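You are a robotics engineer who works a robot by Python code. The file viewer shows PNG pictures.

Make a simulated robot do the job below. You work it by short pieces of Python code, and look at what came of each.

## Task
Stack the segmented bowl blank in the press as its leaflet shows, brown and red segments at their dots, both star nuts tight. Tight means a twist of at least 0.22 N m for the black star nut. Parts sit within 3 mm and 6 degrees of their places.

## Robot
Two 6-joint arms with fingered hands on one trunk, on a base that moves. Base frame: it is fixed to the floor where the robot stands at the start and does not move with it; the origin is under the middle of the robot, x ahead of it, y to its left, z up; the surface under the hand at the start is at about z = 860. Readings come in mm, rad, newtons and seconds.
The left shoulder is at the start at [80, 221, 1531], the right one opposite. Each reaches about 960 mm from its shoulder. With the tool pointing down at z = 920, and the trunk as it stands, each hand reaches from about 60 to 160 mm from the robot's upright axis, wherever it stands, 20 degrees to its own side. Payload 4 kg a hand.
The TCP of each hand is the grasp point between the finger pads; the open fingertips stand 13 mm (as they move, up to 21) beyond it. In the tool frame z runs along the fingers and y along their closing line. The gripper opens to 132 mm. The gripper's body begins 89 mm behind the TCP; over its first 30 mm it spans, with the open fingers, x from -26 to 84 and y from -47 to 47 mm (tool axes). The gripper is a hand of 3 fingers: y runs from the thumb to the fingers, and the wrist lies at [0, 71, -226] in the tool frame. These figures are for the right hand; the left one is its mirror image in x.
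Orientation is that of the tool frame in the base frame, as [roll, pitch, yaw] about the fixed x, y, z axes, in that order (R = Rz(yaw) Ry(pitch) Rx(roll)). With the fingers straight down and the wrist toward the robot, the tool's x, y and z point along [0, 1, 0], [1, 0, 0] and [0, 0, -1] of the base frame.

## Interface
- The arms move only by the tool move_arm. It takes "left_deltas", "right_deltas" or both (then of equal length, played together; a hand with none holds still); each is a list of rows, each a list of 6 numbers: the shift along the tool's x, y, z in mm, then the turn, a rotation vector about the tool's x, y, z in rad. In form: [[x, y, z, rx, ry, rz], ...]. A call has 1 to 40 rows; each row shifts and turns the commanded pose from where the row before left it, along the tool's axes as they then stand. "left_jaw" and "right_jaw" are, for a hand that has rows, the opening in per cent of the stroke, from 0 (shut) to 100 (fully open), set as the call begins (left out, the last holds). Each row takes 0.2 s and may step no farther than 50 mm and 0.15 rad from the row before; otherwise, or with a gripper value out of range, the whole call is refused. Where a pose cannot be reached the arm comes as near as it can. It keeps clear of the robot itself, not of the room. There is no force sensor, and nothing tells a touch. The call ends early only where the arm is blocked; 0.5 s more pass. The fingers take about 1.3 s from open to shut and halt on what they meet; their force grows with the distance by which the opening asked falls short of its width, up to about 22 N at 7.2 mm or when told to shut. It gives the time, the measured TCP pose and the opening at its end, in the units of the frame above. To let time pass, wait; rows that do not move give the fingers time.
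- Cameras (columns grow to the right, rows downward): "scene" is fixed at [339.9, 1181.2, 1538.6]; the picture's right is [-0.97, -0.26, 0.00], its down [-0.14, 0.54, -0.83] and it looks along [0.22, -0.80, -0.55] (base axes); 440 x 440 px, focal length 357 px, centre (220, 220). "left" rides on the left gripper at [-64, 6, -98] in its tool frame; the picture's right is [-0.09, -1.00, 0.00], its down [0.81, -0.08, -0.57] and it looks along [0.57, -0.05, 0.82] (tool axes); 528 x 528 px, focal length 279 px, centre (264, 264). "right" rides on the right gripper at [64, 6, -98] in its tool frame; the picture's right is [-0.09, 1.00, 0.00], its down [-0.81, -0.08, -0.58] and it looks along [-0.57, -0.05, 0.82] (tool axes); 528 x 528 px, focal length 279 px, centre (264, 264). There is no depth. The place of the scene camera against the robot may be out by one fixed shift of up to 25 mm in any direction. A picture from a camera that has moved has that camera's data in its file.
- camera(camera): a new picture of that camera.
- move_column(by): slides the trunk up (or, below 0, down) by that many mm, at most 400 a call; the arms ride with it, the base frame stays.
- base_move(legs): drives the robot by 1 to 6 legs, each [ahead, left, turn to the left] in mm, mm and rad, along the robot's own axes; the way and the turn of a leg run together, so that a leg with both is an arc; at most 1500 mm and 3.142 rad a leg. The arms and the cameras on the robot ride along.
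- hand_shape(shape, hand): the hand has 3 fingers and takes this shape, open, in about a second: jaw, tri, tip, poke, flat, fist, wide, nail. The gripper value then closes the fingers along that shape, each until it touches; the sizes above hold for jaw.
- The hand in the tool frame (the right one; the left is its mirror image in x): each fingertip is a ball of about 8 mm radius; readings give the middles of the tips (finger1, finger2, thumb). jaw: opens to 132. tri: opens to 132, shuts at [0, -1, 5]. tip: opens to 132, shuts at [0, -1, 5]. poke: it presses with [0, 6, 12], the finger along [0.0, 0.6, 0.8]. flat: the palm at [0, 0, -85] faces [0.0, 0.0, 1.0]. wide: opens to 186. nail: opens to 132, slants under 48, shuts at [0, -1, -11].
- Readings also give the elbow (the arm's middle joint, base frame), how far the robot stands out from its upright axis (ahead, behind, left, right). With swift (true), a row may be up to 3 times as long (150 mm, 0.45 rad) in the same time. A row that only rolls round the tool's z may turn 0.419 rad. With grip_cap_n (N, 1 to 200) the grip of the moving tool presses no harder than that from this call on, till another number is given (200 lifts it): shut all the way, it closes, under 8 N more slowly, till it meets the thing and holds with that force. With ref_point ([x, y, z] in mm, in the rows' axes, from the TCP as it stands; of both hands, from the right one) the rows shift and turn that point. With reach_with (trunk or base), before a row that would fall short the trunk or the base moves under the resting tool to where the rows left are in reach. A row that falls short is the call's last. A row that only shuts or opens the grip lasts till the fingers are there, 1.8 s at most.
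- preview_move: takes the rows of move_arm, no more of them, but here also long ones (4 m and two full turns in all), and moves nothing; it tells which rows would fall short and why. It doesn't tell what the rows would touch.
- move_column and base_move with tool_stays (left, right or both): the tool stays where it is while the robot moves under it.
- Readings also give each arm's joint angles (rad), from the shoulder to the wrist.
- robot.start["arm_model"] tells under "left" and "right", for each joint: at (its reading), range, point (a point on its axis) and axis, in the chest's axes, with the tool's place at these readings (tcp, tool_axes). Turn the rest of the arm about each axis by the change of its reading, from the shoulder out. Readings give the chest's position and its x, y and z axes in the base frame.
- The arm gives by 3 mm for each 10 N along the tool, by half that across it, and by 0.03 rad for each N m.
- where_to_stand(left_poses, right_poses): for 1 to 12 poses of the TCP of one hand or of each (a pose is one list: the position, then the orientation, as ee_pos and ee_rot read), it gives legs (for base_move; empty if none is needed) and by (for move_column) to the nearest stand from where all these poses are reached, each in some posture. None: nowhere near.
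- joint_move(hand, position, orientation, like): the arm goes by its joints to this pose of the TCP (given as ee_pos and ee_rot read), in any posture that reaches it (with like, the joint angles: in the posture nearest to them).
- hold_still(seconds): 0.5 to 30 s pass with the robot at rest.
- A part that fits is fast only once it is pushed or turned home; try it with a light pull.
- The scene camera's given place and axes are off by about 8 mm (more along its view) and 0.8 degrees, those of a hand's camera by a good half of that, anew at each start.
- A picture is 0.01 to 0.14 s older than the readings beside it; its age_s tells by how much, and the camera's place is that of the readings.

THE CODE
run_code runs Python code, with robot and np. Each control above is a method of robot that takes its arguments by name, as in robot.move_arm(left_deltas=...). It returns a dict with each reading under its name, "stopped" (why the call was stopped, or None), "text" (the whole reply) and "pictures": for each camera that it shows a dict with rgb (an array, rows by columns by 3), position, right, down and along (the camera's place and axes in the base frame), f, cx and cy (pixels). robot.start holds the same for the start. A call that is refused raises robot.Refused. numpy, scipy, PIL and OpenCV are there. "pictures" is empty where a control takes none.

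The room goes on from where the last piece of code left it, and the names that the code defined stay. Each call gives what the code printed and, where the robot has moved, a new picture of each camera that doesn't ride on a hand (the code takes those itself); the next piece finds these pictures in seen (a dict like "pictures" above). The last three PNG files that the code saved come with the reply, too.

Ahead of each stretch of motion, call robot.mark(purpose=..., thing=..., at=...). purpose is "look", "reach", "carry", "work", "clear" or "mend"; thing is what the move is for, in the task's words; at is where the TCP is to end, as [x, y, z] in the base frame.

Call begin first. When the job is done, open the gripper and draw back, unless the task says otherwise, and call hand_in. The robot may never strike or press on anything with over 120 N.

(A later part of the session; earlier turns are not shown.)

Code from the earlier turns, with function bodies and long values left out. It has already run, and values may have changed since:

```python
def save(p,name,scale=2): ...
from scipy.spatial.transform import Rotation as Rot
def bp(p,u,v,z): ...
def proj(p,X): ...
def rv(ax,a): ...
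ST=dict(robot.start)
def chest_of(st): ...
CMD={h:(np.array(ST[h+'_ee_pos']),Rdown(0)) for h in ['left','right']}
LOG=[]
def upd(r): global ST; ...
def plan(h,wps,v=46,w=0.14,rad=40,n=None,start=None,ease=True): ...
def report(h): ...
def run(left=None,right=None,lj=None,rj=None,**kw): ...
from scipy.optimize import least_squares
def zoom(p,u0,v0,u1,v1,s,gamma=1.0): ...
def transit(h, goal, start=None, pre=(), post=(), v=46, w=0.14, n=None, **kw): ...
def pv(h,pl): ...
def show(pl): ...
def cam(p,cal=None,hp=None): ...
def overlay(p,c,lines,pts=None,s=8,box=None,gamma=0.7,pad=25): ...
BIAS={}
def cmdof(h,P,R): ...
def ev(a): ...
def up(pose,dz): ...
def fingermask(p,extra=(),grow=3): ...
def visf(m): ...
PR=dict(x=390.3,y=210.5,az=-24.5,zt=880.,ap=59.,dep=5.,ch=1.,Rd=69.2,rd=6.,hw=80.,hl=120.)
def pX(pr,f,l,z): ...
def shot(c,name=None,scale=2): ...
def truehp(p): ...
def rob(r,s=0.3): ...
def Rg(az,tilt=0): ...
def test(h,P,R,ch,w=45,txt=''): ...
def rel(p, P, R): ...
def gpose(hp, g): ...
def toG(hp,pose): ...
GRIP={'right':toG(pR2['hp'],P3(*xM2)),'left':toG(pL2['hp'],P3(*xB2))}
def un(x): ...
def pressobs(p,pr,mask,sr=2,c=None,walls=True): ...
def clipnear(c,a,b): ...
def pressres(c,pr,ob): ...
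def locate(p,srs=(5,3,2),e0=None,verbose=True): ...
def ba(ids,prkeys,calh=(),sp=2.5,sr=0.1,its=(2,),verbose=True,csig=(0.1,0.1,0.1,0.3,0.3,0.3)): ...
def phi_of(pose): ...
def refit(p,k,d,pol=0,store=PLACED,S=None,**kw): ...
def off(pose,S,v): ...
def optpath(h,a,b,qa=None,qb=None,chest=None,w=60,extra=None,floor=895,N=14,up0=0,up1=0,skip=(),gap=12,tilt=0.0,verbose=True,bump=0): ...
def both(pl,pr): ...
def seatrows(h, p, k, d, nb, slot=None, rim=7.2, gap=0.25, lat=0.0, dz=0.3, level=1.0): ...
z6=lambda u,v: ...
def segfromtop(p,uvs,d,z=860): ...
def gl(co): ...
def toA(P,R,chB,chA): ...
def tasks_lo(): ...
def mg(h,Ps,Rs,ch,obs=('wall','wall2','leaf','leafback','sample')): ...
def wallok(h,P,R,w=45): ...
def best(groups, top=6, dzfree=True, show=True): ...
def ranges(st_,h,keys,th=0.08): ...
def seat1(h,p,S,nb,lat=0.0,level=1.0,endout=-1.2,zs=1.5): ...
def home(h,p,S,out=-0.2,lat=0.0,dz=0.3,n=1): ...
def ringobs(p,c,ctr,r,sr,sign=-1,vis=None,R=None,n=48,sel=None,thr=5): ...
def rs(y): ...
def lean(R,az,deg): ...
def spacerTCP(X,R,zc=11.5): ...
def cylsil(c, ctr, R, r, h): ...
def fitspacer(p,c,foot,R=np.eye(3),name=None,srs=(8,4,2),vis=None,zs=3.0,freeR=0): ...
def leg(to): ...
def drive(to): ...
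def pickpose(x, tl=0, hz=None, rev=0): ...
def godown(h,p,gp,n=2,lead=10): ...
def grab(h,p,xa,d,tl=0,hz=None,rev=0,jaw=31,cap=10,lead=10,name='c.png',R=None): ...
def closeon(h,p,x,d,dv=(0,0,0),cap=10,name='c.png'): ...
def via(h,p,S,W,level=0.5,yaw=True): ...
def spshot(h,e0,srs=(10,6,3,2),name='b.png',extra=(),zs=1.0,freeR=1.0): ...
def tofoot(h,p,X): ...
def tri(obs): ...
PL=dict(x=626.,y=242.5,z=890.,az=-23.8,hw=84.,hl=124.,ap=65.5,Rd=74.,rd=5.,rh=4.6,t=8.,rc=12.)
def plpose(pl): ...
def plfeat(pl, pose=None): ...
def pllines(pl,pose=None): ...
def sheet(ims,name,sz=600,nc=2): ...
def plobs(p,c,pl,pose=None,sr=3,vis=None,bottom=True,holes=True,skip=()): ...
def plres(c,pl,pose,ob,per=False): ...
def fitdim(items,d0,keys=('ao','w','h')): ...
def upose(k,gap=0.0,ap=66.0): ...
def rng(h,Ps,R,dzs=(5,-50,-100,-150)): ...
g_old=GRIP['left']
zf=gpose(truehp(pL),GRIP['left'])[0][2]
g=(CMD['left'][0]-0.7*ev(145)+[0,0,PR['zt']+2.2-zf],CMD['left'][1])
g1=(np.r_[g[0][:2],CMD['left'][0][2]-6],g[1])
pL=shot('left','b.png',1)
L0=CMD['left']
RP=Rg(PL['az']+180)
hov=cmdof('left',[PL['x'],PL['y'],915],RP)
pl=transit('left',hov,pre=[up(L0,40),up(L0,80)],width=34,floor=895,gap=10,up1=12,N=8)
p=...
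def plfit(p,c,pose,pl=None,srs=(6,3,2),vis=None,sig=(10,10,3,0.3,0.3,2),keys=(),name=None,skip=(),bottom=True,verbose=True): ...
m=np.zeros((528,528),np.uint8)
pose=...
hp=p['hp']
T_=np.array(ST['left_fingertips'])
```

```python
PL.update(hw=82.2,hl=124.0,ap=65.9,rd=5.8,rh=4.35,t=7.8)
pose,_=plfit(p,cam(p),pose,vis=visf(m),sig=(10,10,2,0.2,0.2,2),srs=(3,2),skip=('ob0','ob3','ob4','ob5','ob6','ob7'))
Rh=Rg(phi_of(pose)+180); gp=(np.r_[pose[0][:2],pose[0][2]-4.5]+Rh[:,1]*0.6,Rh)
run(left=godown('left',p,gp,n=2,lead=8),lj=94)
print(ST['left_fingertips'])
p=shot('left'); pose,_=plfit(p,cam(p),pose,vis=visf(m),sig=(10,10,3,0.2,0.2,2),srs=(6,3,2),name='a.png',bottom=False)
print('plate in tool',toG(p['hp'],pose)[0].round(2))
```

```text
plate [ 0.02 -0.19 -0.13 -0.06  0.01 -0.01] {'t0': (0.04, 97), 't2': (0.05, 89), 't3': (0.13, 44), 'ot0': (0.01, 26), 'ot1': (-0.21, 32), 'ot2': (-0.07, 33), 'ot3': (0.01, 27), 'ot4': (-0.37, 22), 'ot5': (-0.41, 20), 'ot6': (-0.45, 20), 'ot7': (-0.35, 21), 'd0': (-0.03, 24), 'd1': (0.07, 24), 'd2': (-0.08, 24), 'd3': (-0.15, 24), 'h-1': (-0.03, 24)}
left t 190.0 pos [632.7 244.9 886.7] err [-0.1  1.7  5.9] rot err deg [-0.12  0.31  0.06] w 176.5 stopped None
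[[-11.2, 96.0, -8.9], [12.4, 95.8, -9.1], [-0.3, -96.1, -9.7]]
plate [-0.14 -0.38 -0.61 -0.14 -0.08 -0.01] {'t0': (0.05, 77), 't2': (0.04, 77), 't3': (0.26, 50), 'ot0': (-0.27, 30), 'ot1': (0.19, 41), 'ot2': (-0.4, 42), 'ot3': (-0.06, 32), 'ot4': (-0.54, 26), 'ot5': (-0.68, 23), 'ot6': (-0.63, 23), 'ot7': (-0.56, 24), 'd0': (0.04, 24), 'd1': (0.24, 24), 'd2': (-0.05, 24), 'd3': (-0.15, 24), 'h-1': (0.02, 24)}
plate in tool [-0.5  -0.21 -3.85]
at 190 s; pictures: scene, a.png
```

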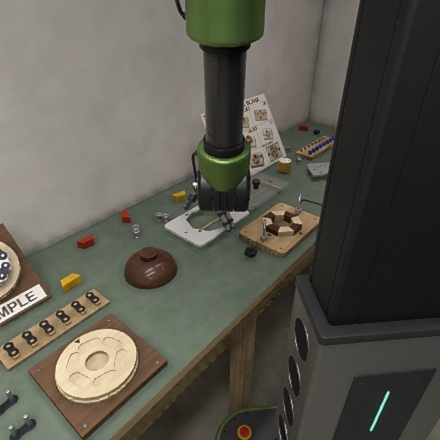

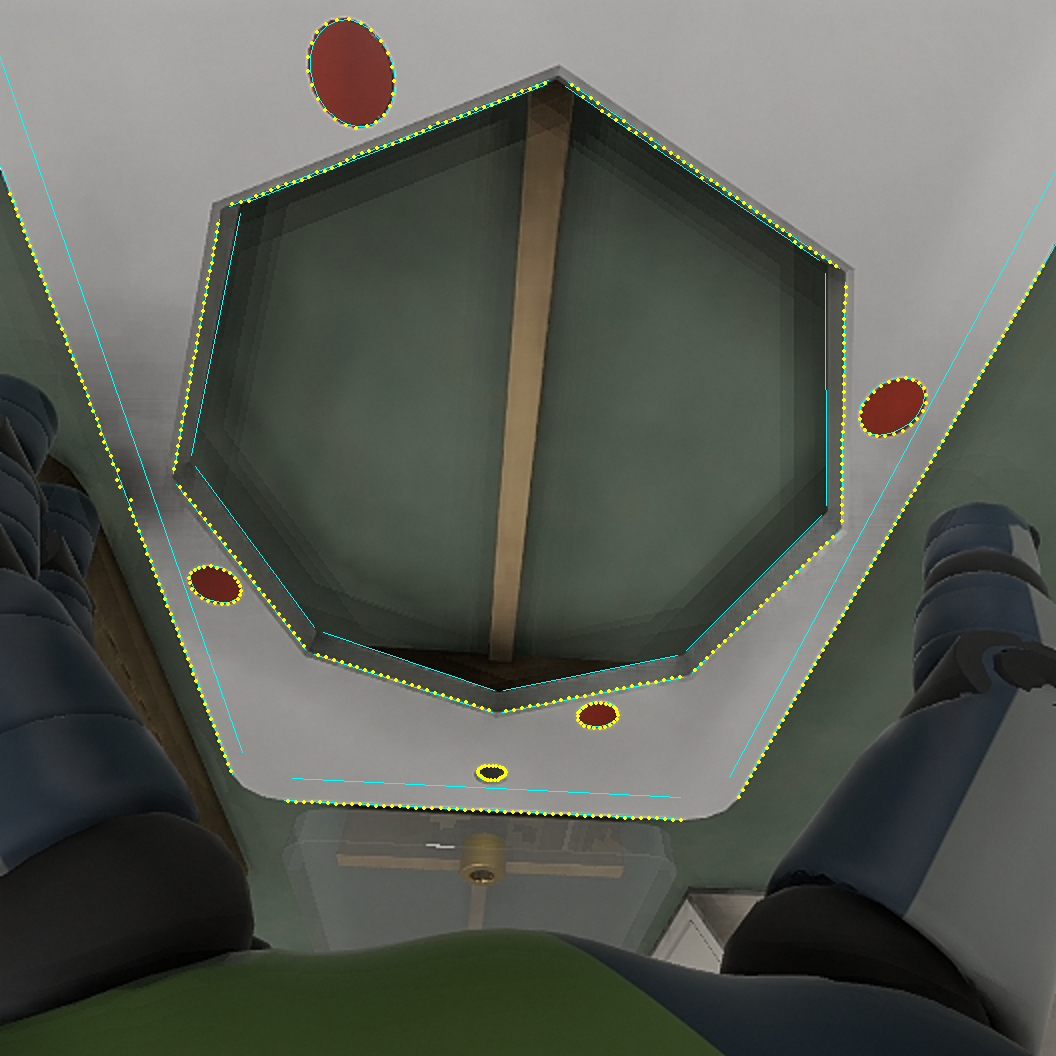

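```python
g=up(CMD['left'],-6.0); run(left=[g]); run(left=[g],lj=0,grip_cap_n=20)
print(ST['left_fingertips'])
p=shot('left'); m=np.zeros((528,528),np.uint8); m[455:]=1
pose,_=plfit(p,cam(p),pose,vis=visf(m),sig=(10,10,3,1,1,2),srs=(10,6,3,2),name='a.png',bottom=False)
GRIP['left']=toG(p['hp'],pose); print('plate in tool',GRIP['left'][0].round(2),np.degrees(pose[1][:2,2]).round(2))
```

```text
left t 190.6 pos [633.5 245.2 879.3] err [0.7 2.  4.5] rot err deg [-0.17  0.33  0.06] w 175.9 stopped None
left t 191.9 pos [631.3 245.4 880.8] err [-1.5  2.2  6. ] rot err deg [-0.25  0.31  0.01] w 165.0 stopped None
[[-12.4, 87.9, -4.6], [12.0, 88.3, -3.8], [-0.1, -92.5, -7.1]]
plate [ 3.44 -0.54  0.04  0.13 -0.04 -0.01] {'t0': (0.09, 66), 't2': (0.09, 65), 't3': (0.2, 51), 'ot0': (-0.32, 30), 'ot1': (0.29, 42), 'ot2': (-0.31, 44), 'ot3': (-0.06, 32), 'ot4': (-0.6, 26), 'ot5': (-0.7, 23), 'ot6': (-0.67, 23), 'ot7': (-0.61, 25), 'd0': (0.0, 24), 'd1': (0.23, 24), 'd2': (-0.06, 24), 'd3': (-0.13, 24), 'h-1': (-0.05, 24)}
plate in tool [-0.12 -1.96 -8.38] [-0.15  0.09]
at 192 s; pictures: scene, a.png
```

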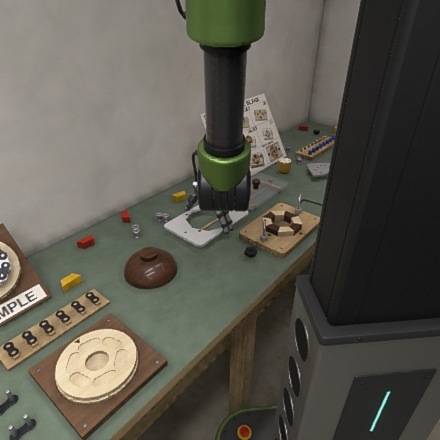

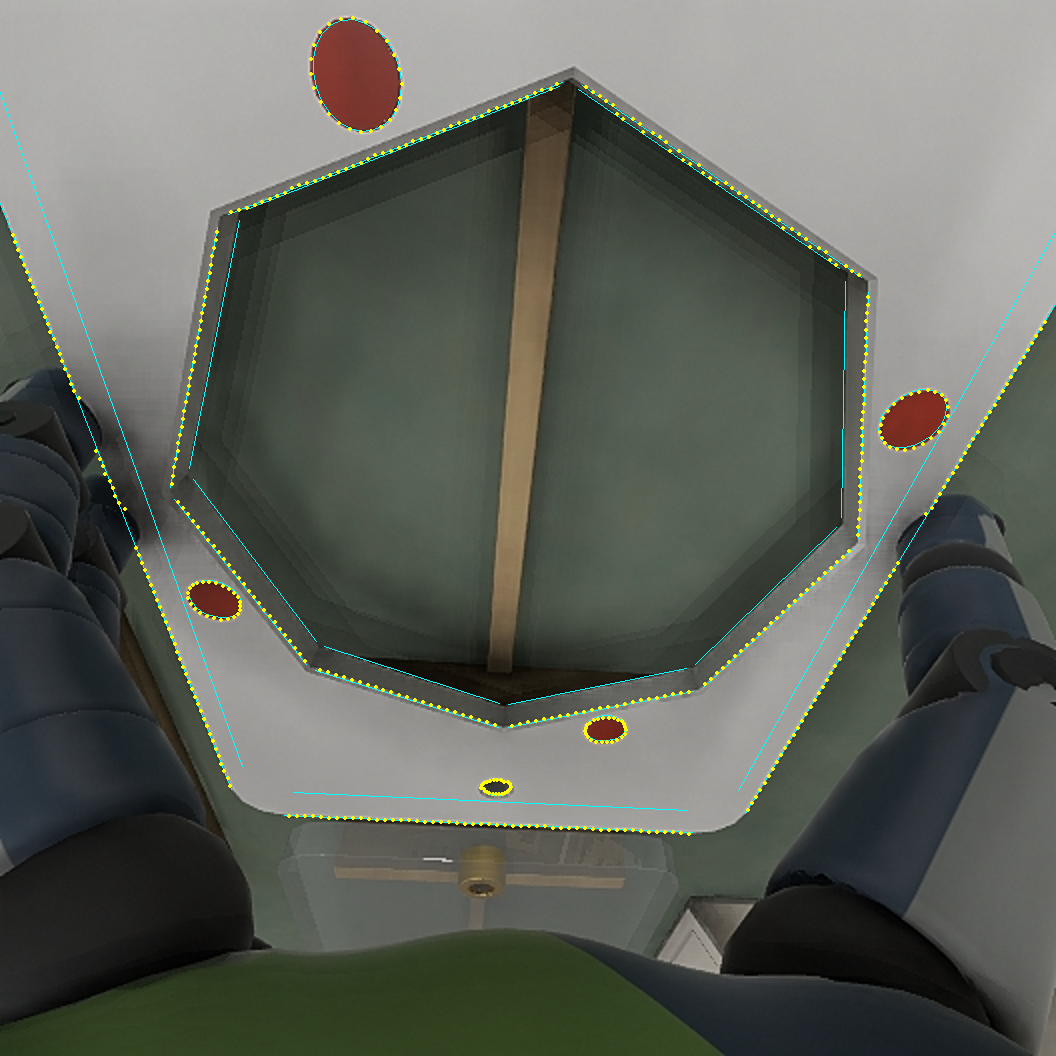

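```python
robot.mark(purpose='carry',thing='white plate',at=[PR['x'],PR['y'],965.])
L0=CMD['left']; run(left=[up(L0,3),up(L0,7),up(L0,11)]); print(ST['left_fingertips'])
def plgrip(p,name=None,srs=(4,2.5,2),sig=(3,3,3,2,2,2)):
    m=np.zeros((528,528),np.uint8); m[455:]=1; m[170:300,:75]=1; m[230:300,440:]=1
    pose,_=plfit(p,cam(p),gpose(p['hp'],GRIP['left']),vis=visf(m),sig=sig,srs=srs,name=name,bottom=False,verbose=False); g=toG(p['hp'],pose)
    print('plate in tool',g[0].round(2),'turned',np.degrees(Rot.from_matrix(GRIP['left'][1].T@g[1]).as_rotvec()).round(2),'lean',np.degrees(pose[1][:2,2]).round(2)); GRIP['left']=g
p=shot('left'); plgrip(p,'a.png')
```

```text
left t 193.2 pos [631.4 244.6 888.8] err [-1.4  1.4  3. ] rot err deg [-0.09  0.1   0.12] w 102.3 stopped None
[[-12.0, 47.6, 7.3], [11.9, 50.8, 8.6], [0.1, -48.0, 7.6]]
plate in tool [ 1.57 -4.89 -7.63] turned [ 0.41  1.94 -0.12] lean [ 1.66 -1.15]
at 194 s; pictures: scene, a.png
```

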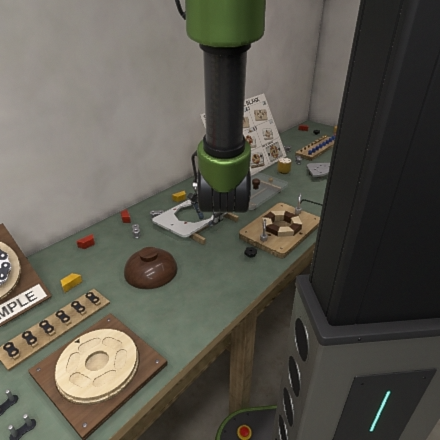

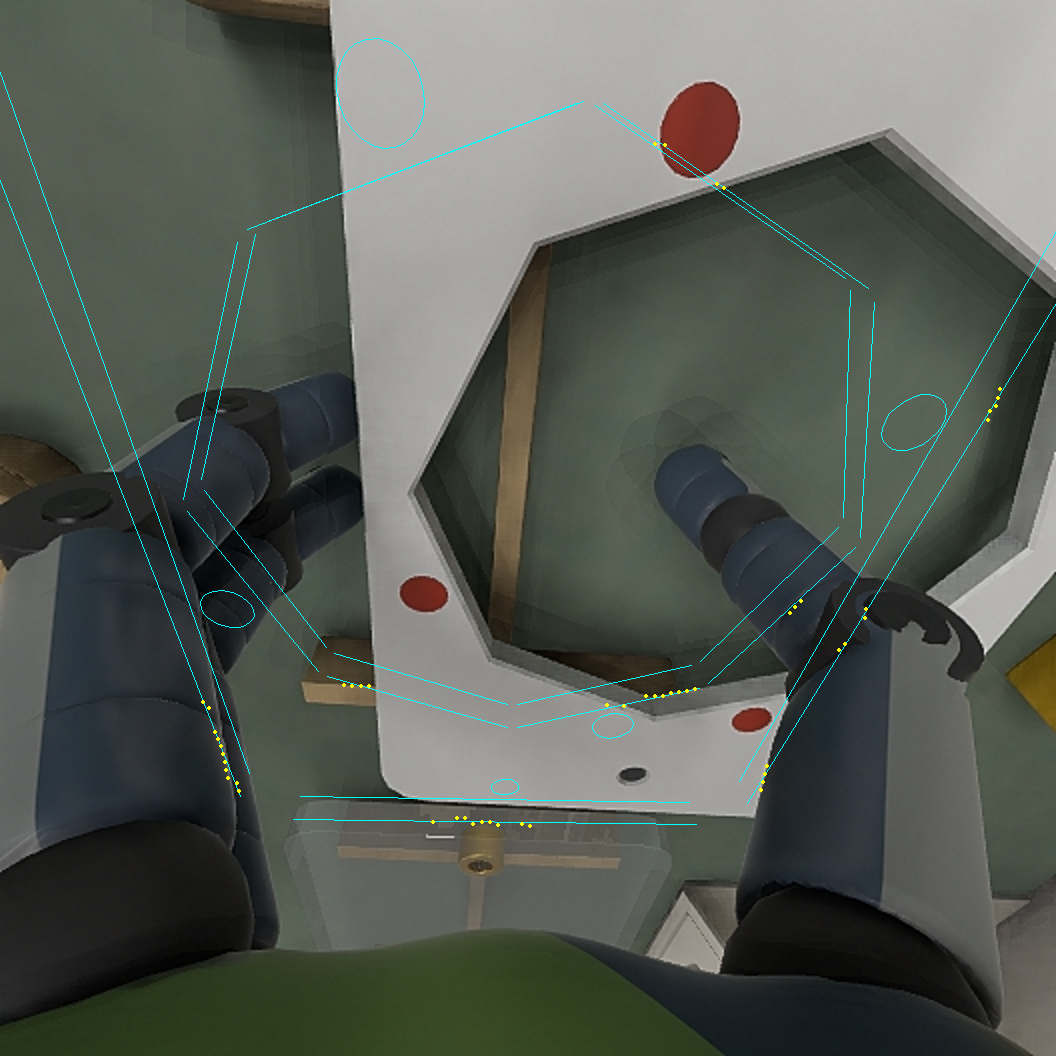

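```python
r=upd(robot.hold_still(seconds=0.5)); print(r['left_fingertips'],r['left_gripper_width']); report('left')
p=shot('left','a.png'); ps_=shot('scene'); zoom(ps_,120,160,320,280,5,1).save('b.png'); pr_=shot('right','c.png',1)
```

```text
[[-11.7, 6.5, 2.0], [11.9, 8.7, 1.7], [0.2, -9.1, -1.1]] 16.8
left t 194.4 pos [631.3 244.9 889.3] err [-1.5  1.7  3.5] rot err deg [-0.14  0.26  0.12] w 16.8 stopped None
at 194 s; pictures: scene, a.png, b.png, c.png
```

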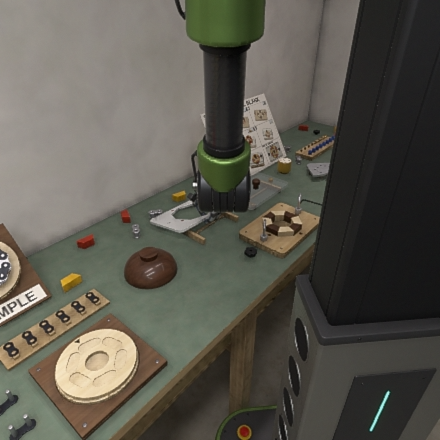

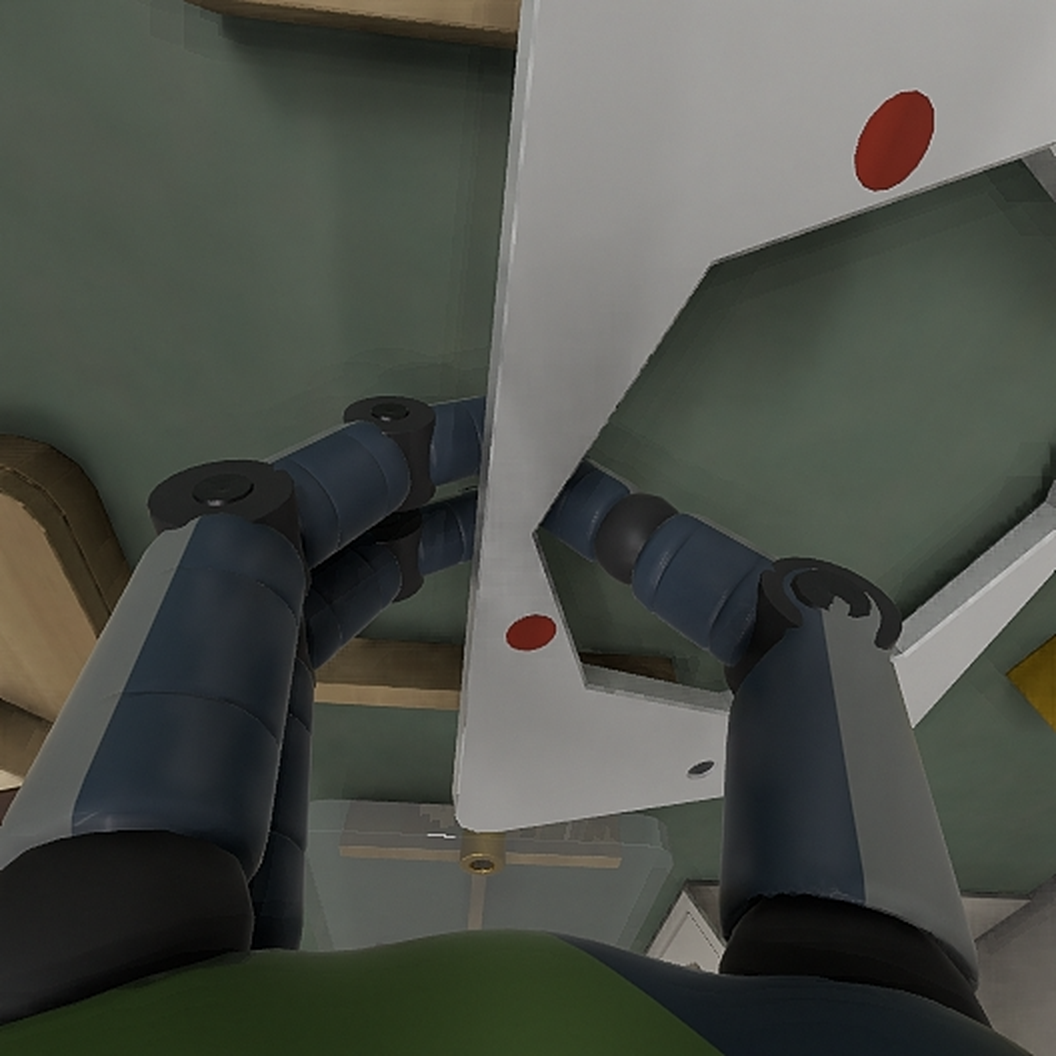

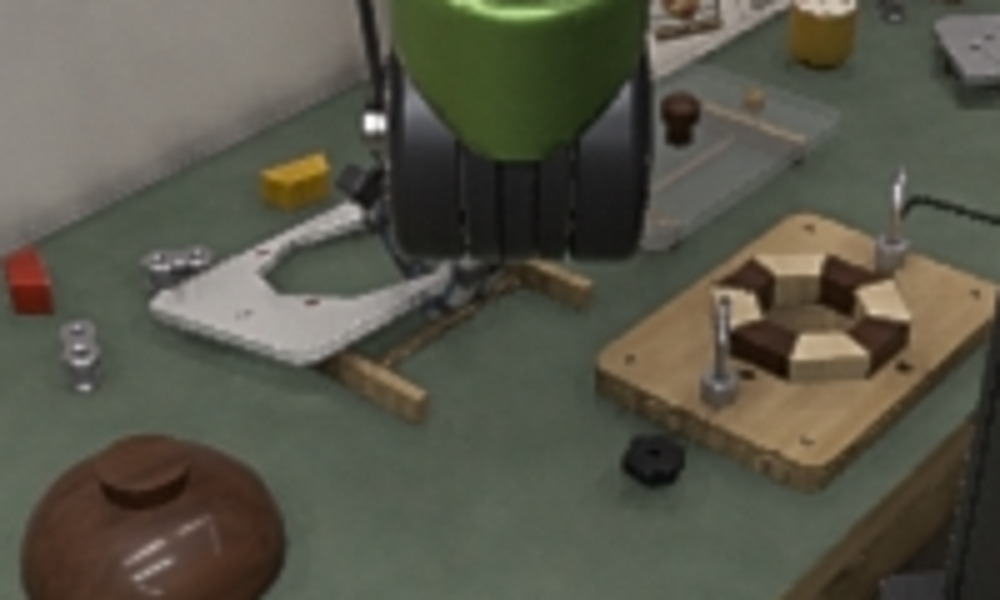

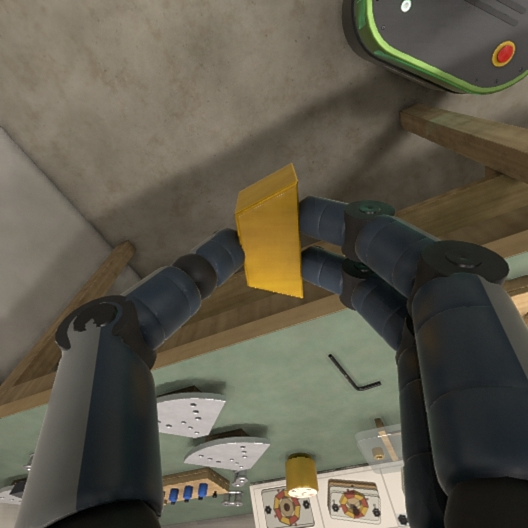

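```python
c_=cam(p); Rv=67.1/np.cos(np.pi/8)
pts=[(ev(112.5)*74.5,(895,140)),(ev(202.5)*74.5,(531,632)),(np.array([0,-102,0]),(700,768)),(ev(180)*Rv,(533,530)),(ev(135)*Rv,(712,262)),(ev(225)*Rv,(585,689))]
def ps(y): return y[:3],rv([0,0,1],np.radians(y[5]))@rv([0,1,0],np.radians(y[4]))@rv([1,0,0],np.radians(y[3]))
s_=least_squares(lambda y:np.concatenate([proj(c_,ps(y)[0]+ps(y)[1]@X)[0]-np.array(uv)/2 for X,uv in pts]),[700,215,885,0,8,-24.7]); print(s_.x.round(2),s_.fun.round(1))
pose,_=plfit(p,c_,ps(s_.x),vis=visf(fingermask(p,grow=3)),sig=(5,5,5,2,2,2),srs=(3,2),name='a.png',bottom=False)
print(pose[0].round(1),np.degrees(Rot.from_matrix(pose[1]).as_euler('xyz')).round(2)); PT=pose
for nm,X in (('front web bottom',(-82,0,-8)),('far bottom',(82,0,-8)),('far bottom +l',(82,120,-8)),('far bottom -l',(82,-120,-8))):
    W=pose[0]+pose[1]@X; print(nm,W.round(1),toG(p['hp'],(W,np.eye(3)))[0].round(1))
# battens
for nm,u,v,z in (('far batten front end top',303,680,882),('far batten top',303,700,882),('far batten back end',672,657,860)):
    X=bp(cam(LOG[-4]) if 'front' in nm or 'top' in nm else c_,u/2,v/2,z); print(nm,X.round(),((X[:2]-[632.3,245.9])@np.array([ev(-24.7)[:2],ev(65.3)[:2]]).T).round(1))
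sc0=[q for q in LOG if q['cam']=='scene']; print(len(sc0))
a0=robot.start['pictures']['scene']['rgb']; a1=ps_['rgb']
sheet([zoom(dict(rgb=a0),125,180,215,250,8,1),zoom(ps_,125,180,215,250,8,1)],'b.png',720)
```

```text
[699.18 213.18 887.58   1.05  12.2  -26.72] [-0.1  0.9  0.1 -0.3  0.6  0.1 -0.7  1.3  0.4 -1.3 -0.1 -0.8]
plate [-0.22 -0.05 -0.32 -0.49 -0.41 -0.17] {'t0': (0.28, 25), 't2': (-0.03, 58), 't3': (0.01, 20), 'ot2': (-0.03, 42), 'ot3': (0.18, 26), 'ot4': (0.11, 16), 'ot5': (-0.3, 6), 'ot7': (-0.9, 22), 'd1': (-0.64, 18), 'd2': (0.33, 20)}
[698.9 213.3 887.3] [  0.52  11.79 -26.9 ]
front web bottom [625.9 250.4 896.2] [-2.1  8.2 -8. ]
far bottom [769.1 177.8 862.7] [   4.  -152.3   25.3]
far bottom +l [823.6 284.7 863.8] [-115.9 -157.2   23.8]
far bottom -l [714.6  70.8 861.7] [ 123.9 -147.4   26.7]
far batten front end top [549. 203. 882.] [-57.4 -74.1]
far batten top [544. 194. 882.] [-58.7 -83.6]
far batten back end [654. 149. 860.] [ 60.  -78.8]
3
at 194 s; pictures: a.png, b.png
```

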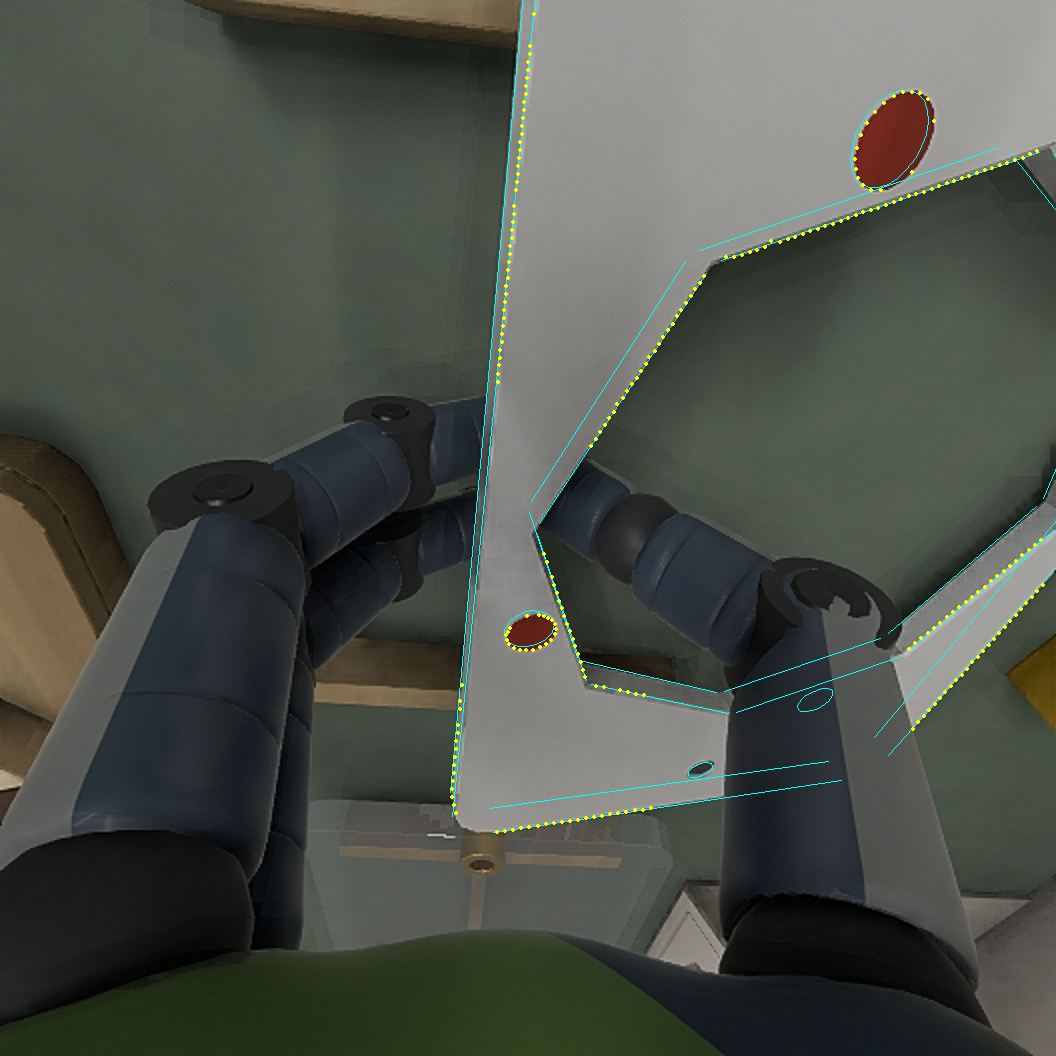

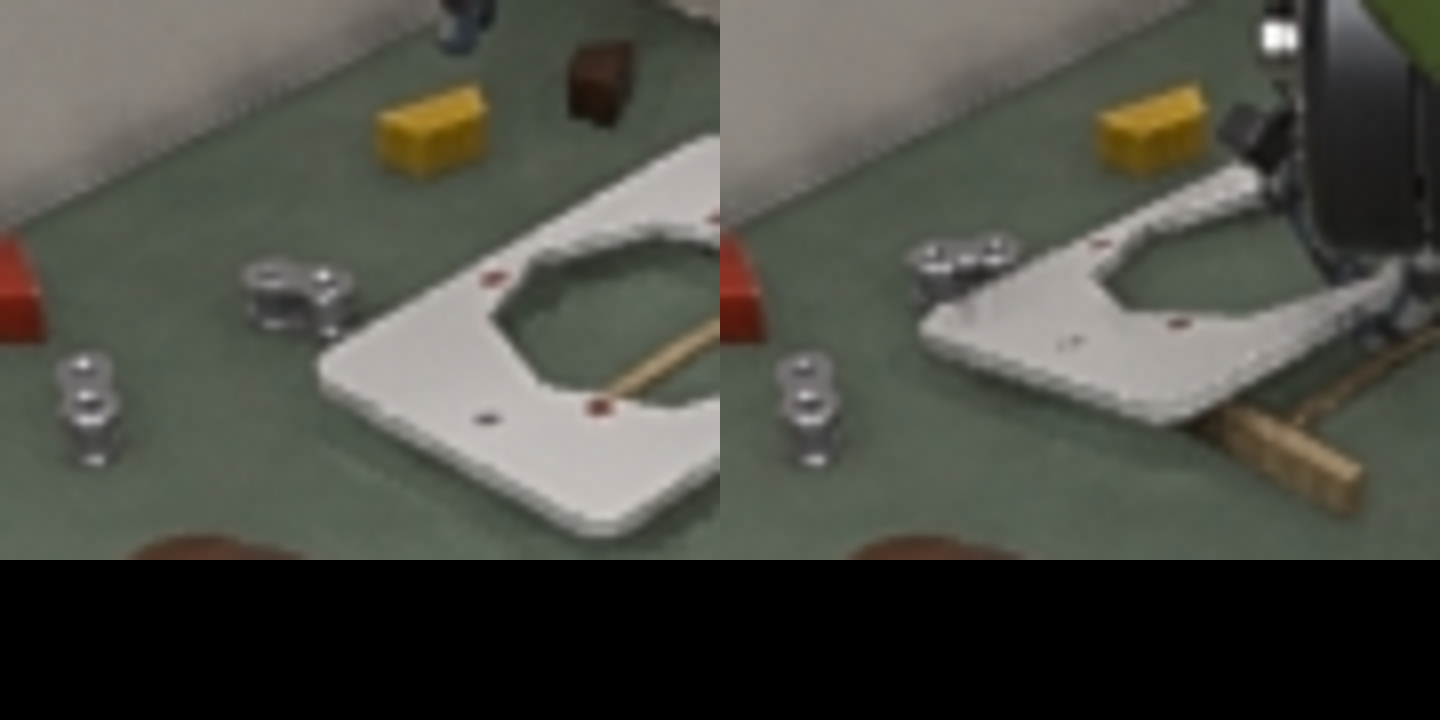

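```python
L0=CMD['left']; u=ev(155.3)
W=[(8,0),(18,0),(29,-2),(40,-6),(50,-10),(55,-12.5)]
pl=[(L0[0]+u*a+[0,0,b],L0[1]) for a,b in W]
robot.mark(purpose='mend',thing='white plate',at=[float(x) for x in pl[-1][0]])
run(left=pl); print(ST['left_fingertips'])
p=shot('left','a.png')
```

```text
left t 196.2 pos [581.5 269.5 876.7] err [-1.3  3.3  3.4] rot err deg [-0.14  0.26  0.12] w 1.5 stopped None
[[-11.5, -0.4, 3.2], [11.8, 1.3, 1.3], [-0.2, -5.6, 1.0]]
at 196 s; pictures: scene, a.png
```

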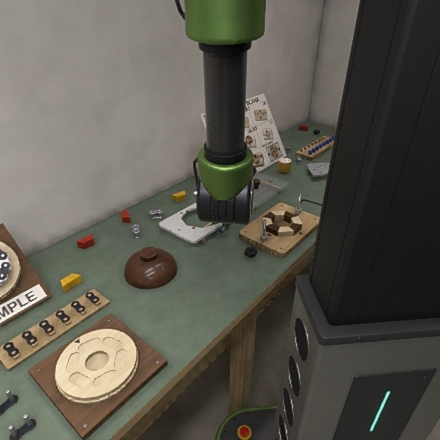

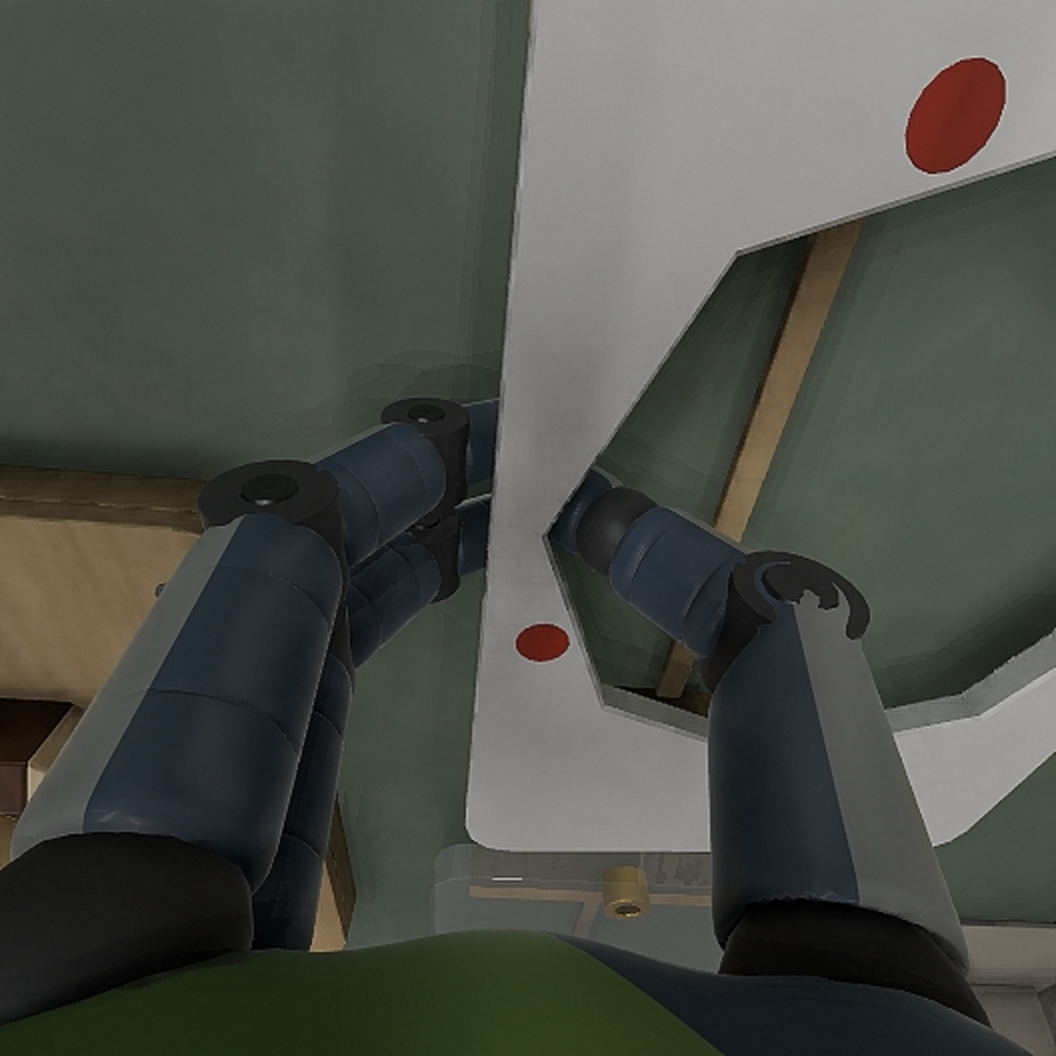

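```python
c_=cam(p)
pts=[(ev(112.5)*74.5,(955,115)),(ev(202.5)*74.5,(542,642)),(ev(180)*Rv,(543,538)),(ev(135)*Rv,(736,253)),(ev(225)*Rv,(603,707)),(ev(315)*Rv,(980,716))]
s_=least_squares(lambda y:np.concatenate([proj(c_,ps(y)[0]+ps(y)[1]@X)[0]-np.array(uv)/2 for X,uv in pts]),[650,235,890,0,1,-24.7]); print(s_.x.round(2),s_.fun.round(1))
pose,_=plfit(p,c_,ps(s_.x),vis=visf(fingermask(p,grow=3)),sig=(5,5,5,2,2,2),srs=(3,2),bottom=False)
e_=np.degrees(Rot.from_matrix(pose[1]).as_euler('xyz')); print(pose[0].round(1),e_.round(2),'off battens',((pose[0][:2]-[632.3,245.9])@np.array([ev(-24.7)[:2],ev(65.3)[:2]]).T).round(1))
if abs(e_[1])<4:
    run(left=[up(CMD['left'],1.0)],lj=19); print(ST['left_fingertips'])
    p=shot('left','a.png')
```

```text
[653.72 239.51 890.56   0.55   3.18 -25.47] [ 0.3  1.   0.5 -0.  -1.  -0.2  0.  -0.9 -0.4  0.4  0.6 -0.6]
plate [-0.3  -0.06 -0.03 -0.81 -0.2  -0.22] {'t0': (1.41, 3), 't2': (0.05, 76), 't3': (0.06, 18), 'ot2': (-0.03, 38), 'ot3': (0.32, 22), 'ot4': (-0.53, 19), 'ot5': (-0.84, 5), 'ot7': (-0.2, 9), 'd1': (-0.66, 19), 'd2': (-0.06, 24)}
[653.4 239.6 890.5] [ -0.28   2.98 -25.69] off battens [21.8  3.1]
left t 197.2 pos [581.  269.2 877.8] err [-1.8  3.   3.5] rot err deg [-0.14  0.26  0.12] w 35.7 stopped None
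[[-12.5, 23.9, 4.7], [11.9, 25.9, 4.8], [0.3, -27.7, 4.3]]
at 197 s; pictures: scene, a.png
```

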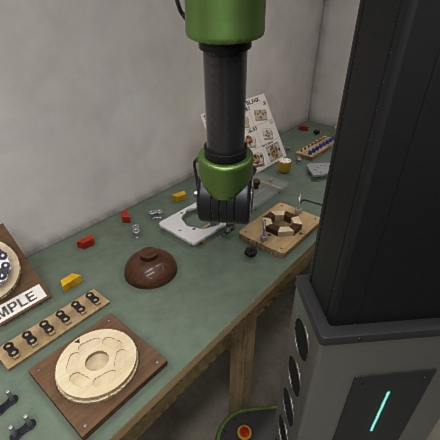

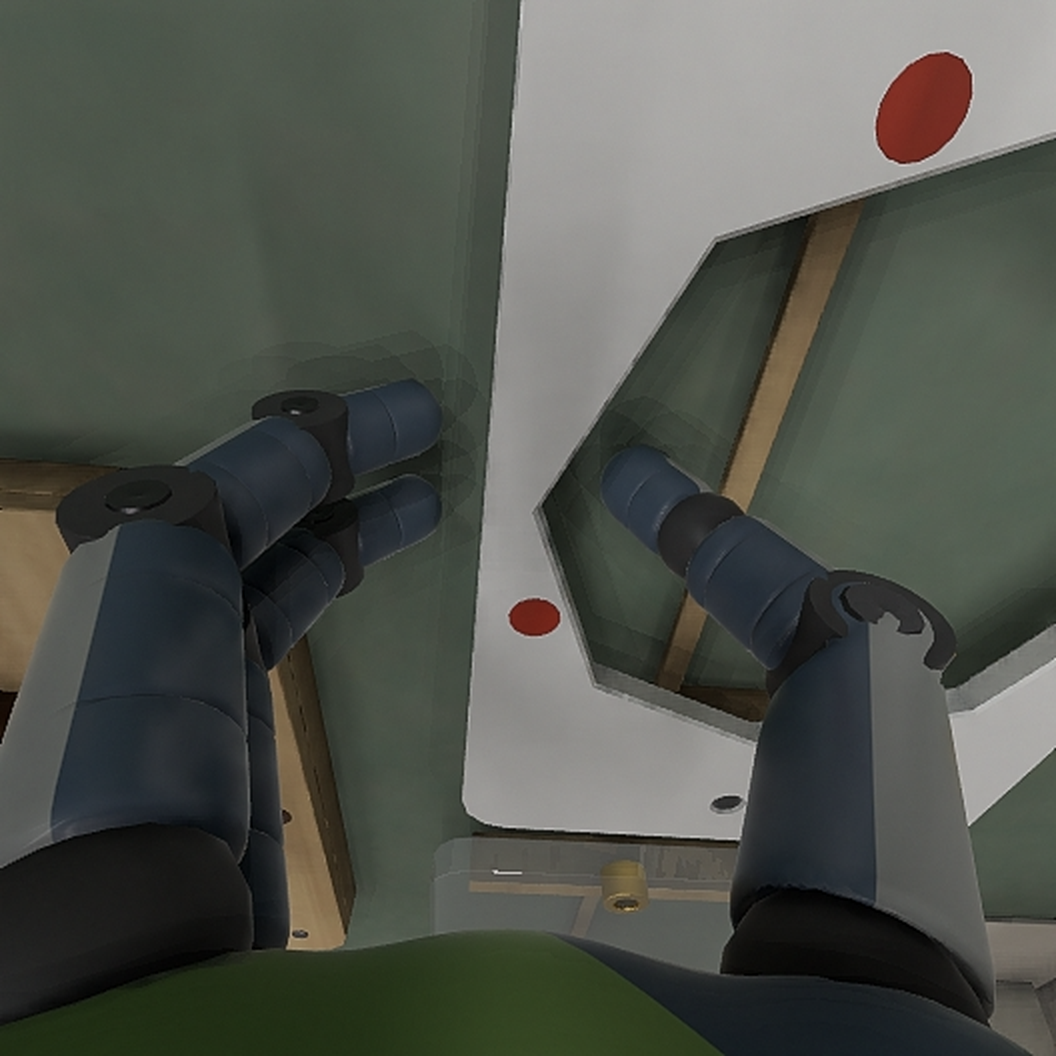

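```python
pose,_=plfit(p,cam(p),(np.r_[pose[0][:2],890],rv([0,0,1],np.radians(-25.6))),vis=visf(fingermask(p,grow=3)),sig=(5,5,3,0.3,0.3,2),srs=(8,5,3,2),bottom=False); print(pose[0].round(1),phi_of(pose))
L0=CMD['left']; run(left=[up(L0,14),up(L0,32)])
Rh=Rg(phi_of(pose)+180); g=rel(p,np.r_[pose[0][:2],908]+Rh[:,1]*1.0,Rh)
run(left=plan('left',[g],n=5),lj=97)
p=shot('left'); m=np.zeros((528,528),np.uint8); m[455:]=1
pose,_=plfit(p,cam(p),pose,vis=visf(m),sig=(10,10,3,0.2,0.2,2),srs=(8,5,3,2),name='a.png',bottom=False); print('plate in tool',toG(p['hp'],pose)[0].round(2),ST['left_fingertips'])
q=[x for x in LOG[85:] if x['cam']=='left' and abs(x['st']['left_gripper_width']-165)<0.6][0]; hp=q['hp']
ls=[]
for sl in (-20,0,20):
    T_=np.array([0,-92.5,-7.1]); ls.append(hp[0]+np.array([T_,T_+40*np.array([0,-np.sin(np.radians(sl)),-np.cos(np.radians(sl))])])@hp[1].T)
overlay(q,cam(q),ls,s=7,box=(430,230,528,370)).save('b.png')
```

```text
plate [-1.07 -0.49 -2.16 -0.42 -0.04 -0.09] {'t0': (0.63, 10), 't2': (-0.05, 99), 't3': (-0.01, 21), 'ot2': (0.0, 42), 'ot3': (0.06, 37), 'ot4': (0.18, 18), 'ot5': (-0.21, 12), 'ot6': (-0.34, 3), 'ot7': (-0.24, 10), 'd2': (-0.1, 24)}
[652.2 239.6 887.8] -25.68488478751759
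left t 198.2 pos [581.7 270.7 908.9] err [-1.1  4.5  2.6] rot err deg [-0.25  0.43  0.24] w 35.7 stopped None
left t 200.4 pos [648.6 239.4 908.5] err [-3.   1.7  3.5] rot err deg [-0.31  0.04 -0.02] w 179.4 stopped None
plate [-1.11  0.48  1.97  0.27 -0.07 -0.1 ] {'t0': (0.04, 91), 't2': (0.06, 91), 't3': (0.13, 45), 'ot0': (-0.03, 26), 'ot1': (-0.59, 33), 'ot2': (0.04, 35), 'ot3': (-0.06, 28), 'ot4': (-0.38, 23), 'ot5': (-0.47, 20), 'ot6': (-0.46, 20), 'ot7': (-0.4, 22), 'd0': (-0.04, 24), 'd1': (0.11, 24), 'd2': (-0.06, 24), 'd3': (-0.07, 24), 'h-1': (0.21, 24)}
plate in tool [-0.52 -3.05 19.25] [[-11.4, 97.2, -9.3], [12.7, 97.1, -10.1], [0.2, -99.7, -12.7]]
at 200 s; pictures: scene, a.png, b.png
```

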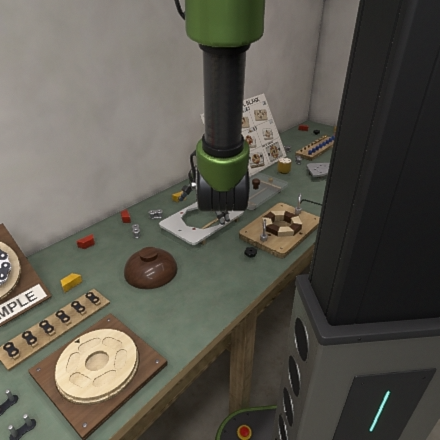

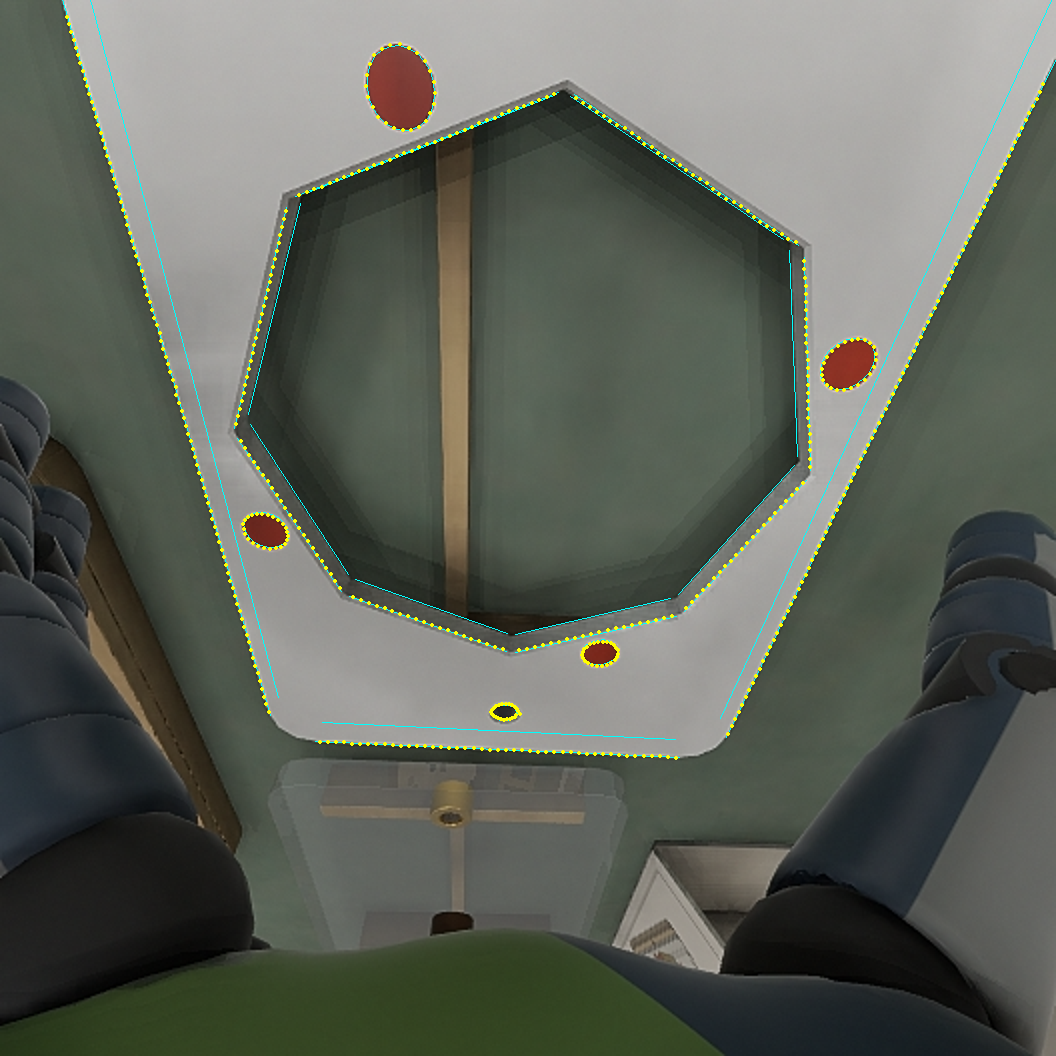

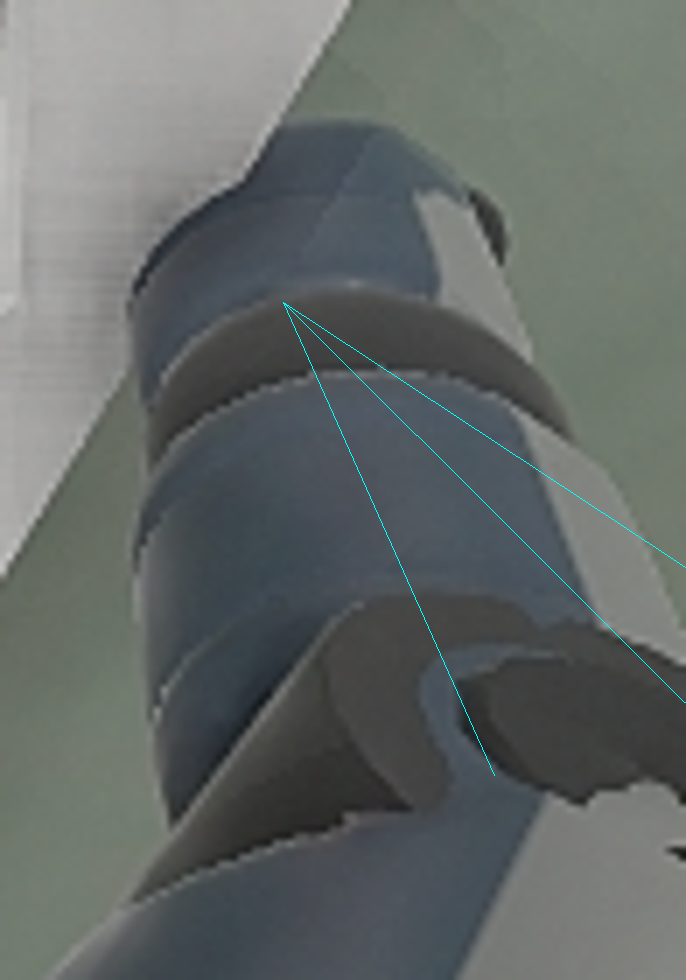

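```python
JW={'left':1.86,'right':1.32}
Rh=Rg(phi_of(pose)+90,-2.0); gp=(pose[0]+pose[1]@[0,98.2,0.5],Rh)
ch=chest_of(ST); test('left',*gp,ch,66)
for z in (907,965): test('left',pX(PR,0,98.2,0)*[1,1,0]+[0,0,z],Rg(PR['az']+90,-2),ch,54)
g=rel(p,*up(gp,24))
pl=plan('left',[g],w=0.13); print(len(pl))
if pv('left',pl):
    robot.mark(purpose='reach',thing='white plate',at=[float(x) for x in gp[0]])
    run(left=pl,lj=68/1.86); print(ST['left_fingertips'])
    p=shot('left'); pose,_=plfit(p,cam(p),pose,vis=visf(fingermask(p,grow=4)),sig=(10,10,3,0.2,0.2,2),srs=(10,6,3,2),name='a.png',bottom=False); print(pose[0].round(2),phi_of(pose))
```

```text
left margin 0.79 q [ 0.37  0.02  0.    1.4   0.65 -1.22  1.78] self 121.0 {}
 left margin 0.4 q [-0.39 -0.17 -0.    1.64  0.32 -0.88  2.6 ] self 67.0 {'rod1': 16, 'press': 12, 'ring': -6}
 left margin 0.34 q [-0.39 -0.19 -0.    1.83  0.29 -1.04  2.67] self 64.0 {'rod1': 21}
14
left hand would fall short: row 6, 7, 8, 9, 10, 11, 12, 13, 14 (row 6: joint 6 at its end (1 is at the shoulder); short by 6.0 mm and 0.087 rad; another posture of the arm reaches the last pose; with reach_with the robot looks for a place from which the rows a
at 200 s; pictures: scene
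```

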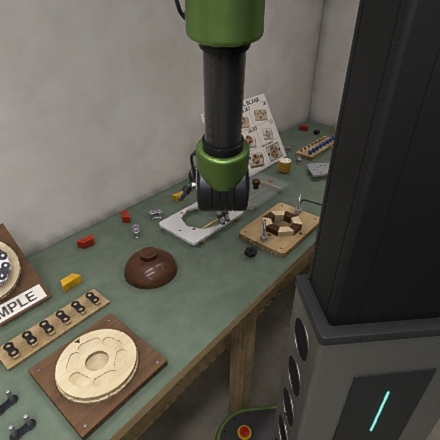

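```python
pl=transit('left',g,width=70,floor=892,gap=12,up0=8,up1=8,N=16,w=0.148); show(pl[::3])
if pv('left',pl):
    robot.mark(purpose='reach',thing='white plate',at=[float(x) for x in gp[0]])
    run(left=pl,lj=68/1.86); print(ST['left_fingertips'])
    p=shot('left'); pose,_=plfit(p,cam(p),pose,vis=visf(fingermask(p,grow=4)),sig=(10,10,3,0.2,0.2,2),srs=(16,10,6,3,2),name='a.png',bottom=False); print(pose[0].round(2),phi_of(pose))
```

```text
left clear {'floor': 0} margin 0.08 self 119.0 tilt 11.0 zmax 935.0 len 172.0 99.0
[652. 237. 913.] az 158 tilt 0
[659. 236. 934.] az -177 tilt 4
[668. 234. 934.] az -151 tilt 7
[678. 233. 930.] az -126 tilt 9
[687. 235. 927.] az -101 tilt 10
[696. 238. 925.] az -75 tilt 11
[702. 247. 924.] az -49 tilt 11
[704. 263. 923.] az -24 tilt 10
[703. 283. 925.] az 1 tilt 7
[701. 304. 928.] az 27 tilt 5
[698. 322. 923.] az 52 tilt 3
every row is in reach
left t 207.5 pos [694.5 328.1 913.6] err [-2.9  2.9  3.6] rot err deg [-0.22  0.07  0.26] w 67.5 stopped None
[[-12.4, 41.9, 4.5], [11.6, 42.2, 4.8], [0.4, -42.8, 4.0]]
plate [ 5.   -4.56  0.48 -0.02  0.43 -0.02] {'t0': (-0.01, 40), 't1': (-0.09, 67), 't2': (0.15, 38), 'ot0': (0.02, 32), 'ot1': (0.43, 30), 'ot2': (0.47, 13), 'ot3': (-0.01, 9), 'ot5': (-0.5, 7), 'd0': (0.1, 24), 'd1': (0.04, 24), 'h1': (0.19, 24)}
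[653.97 234.26 890.31] -25.80848766836832
at 207 s; pictures: scene, a.png
```

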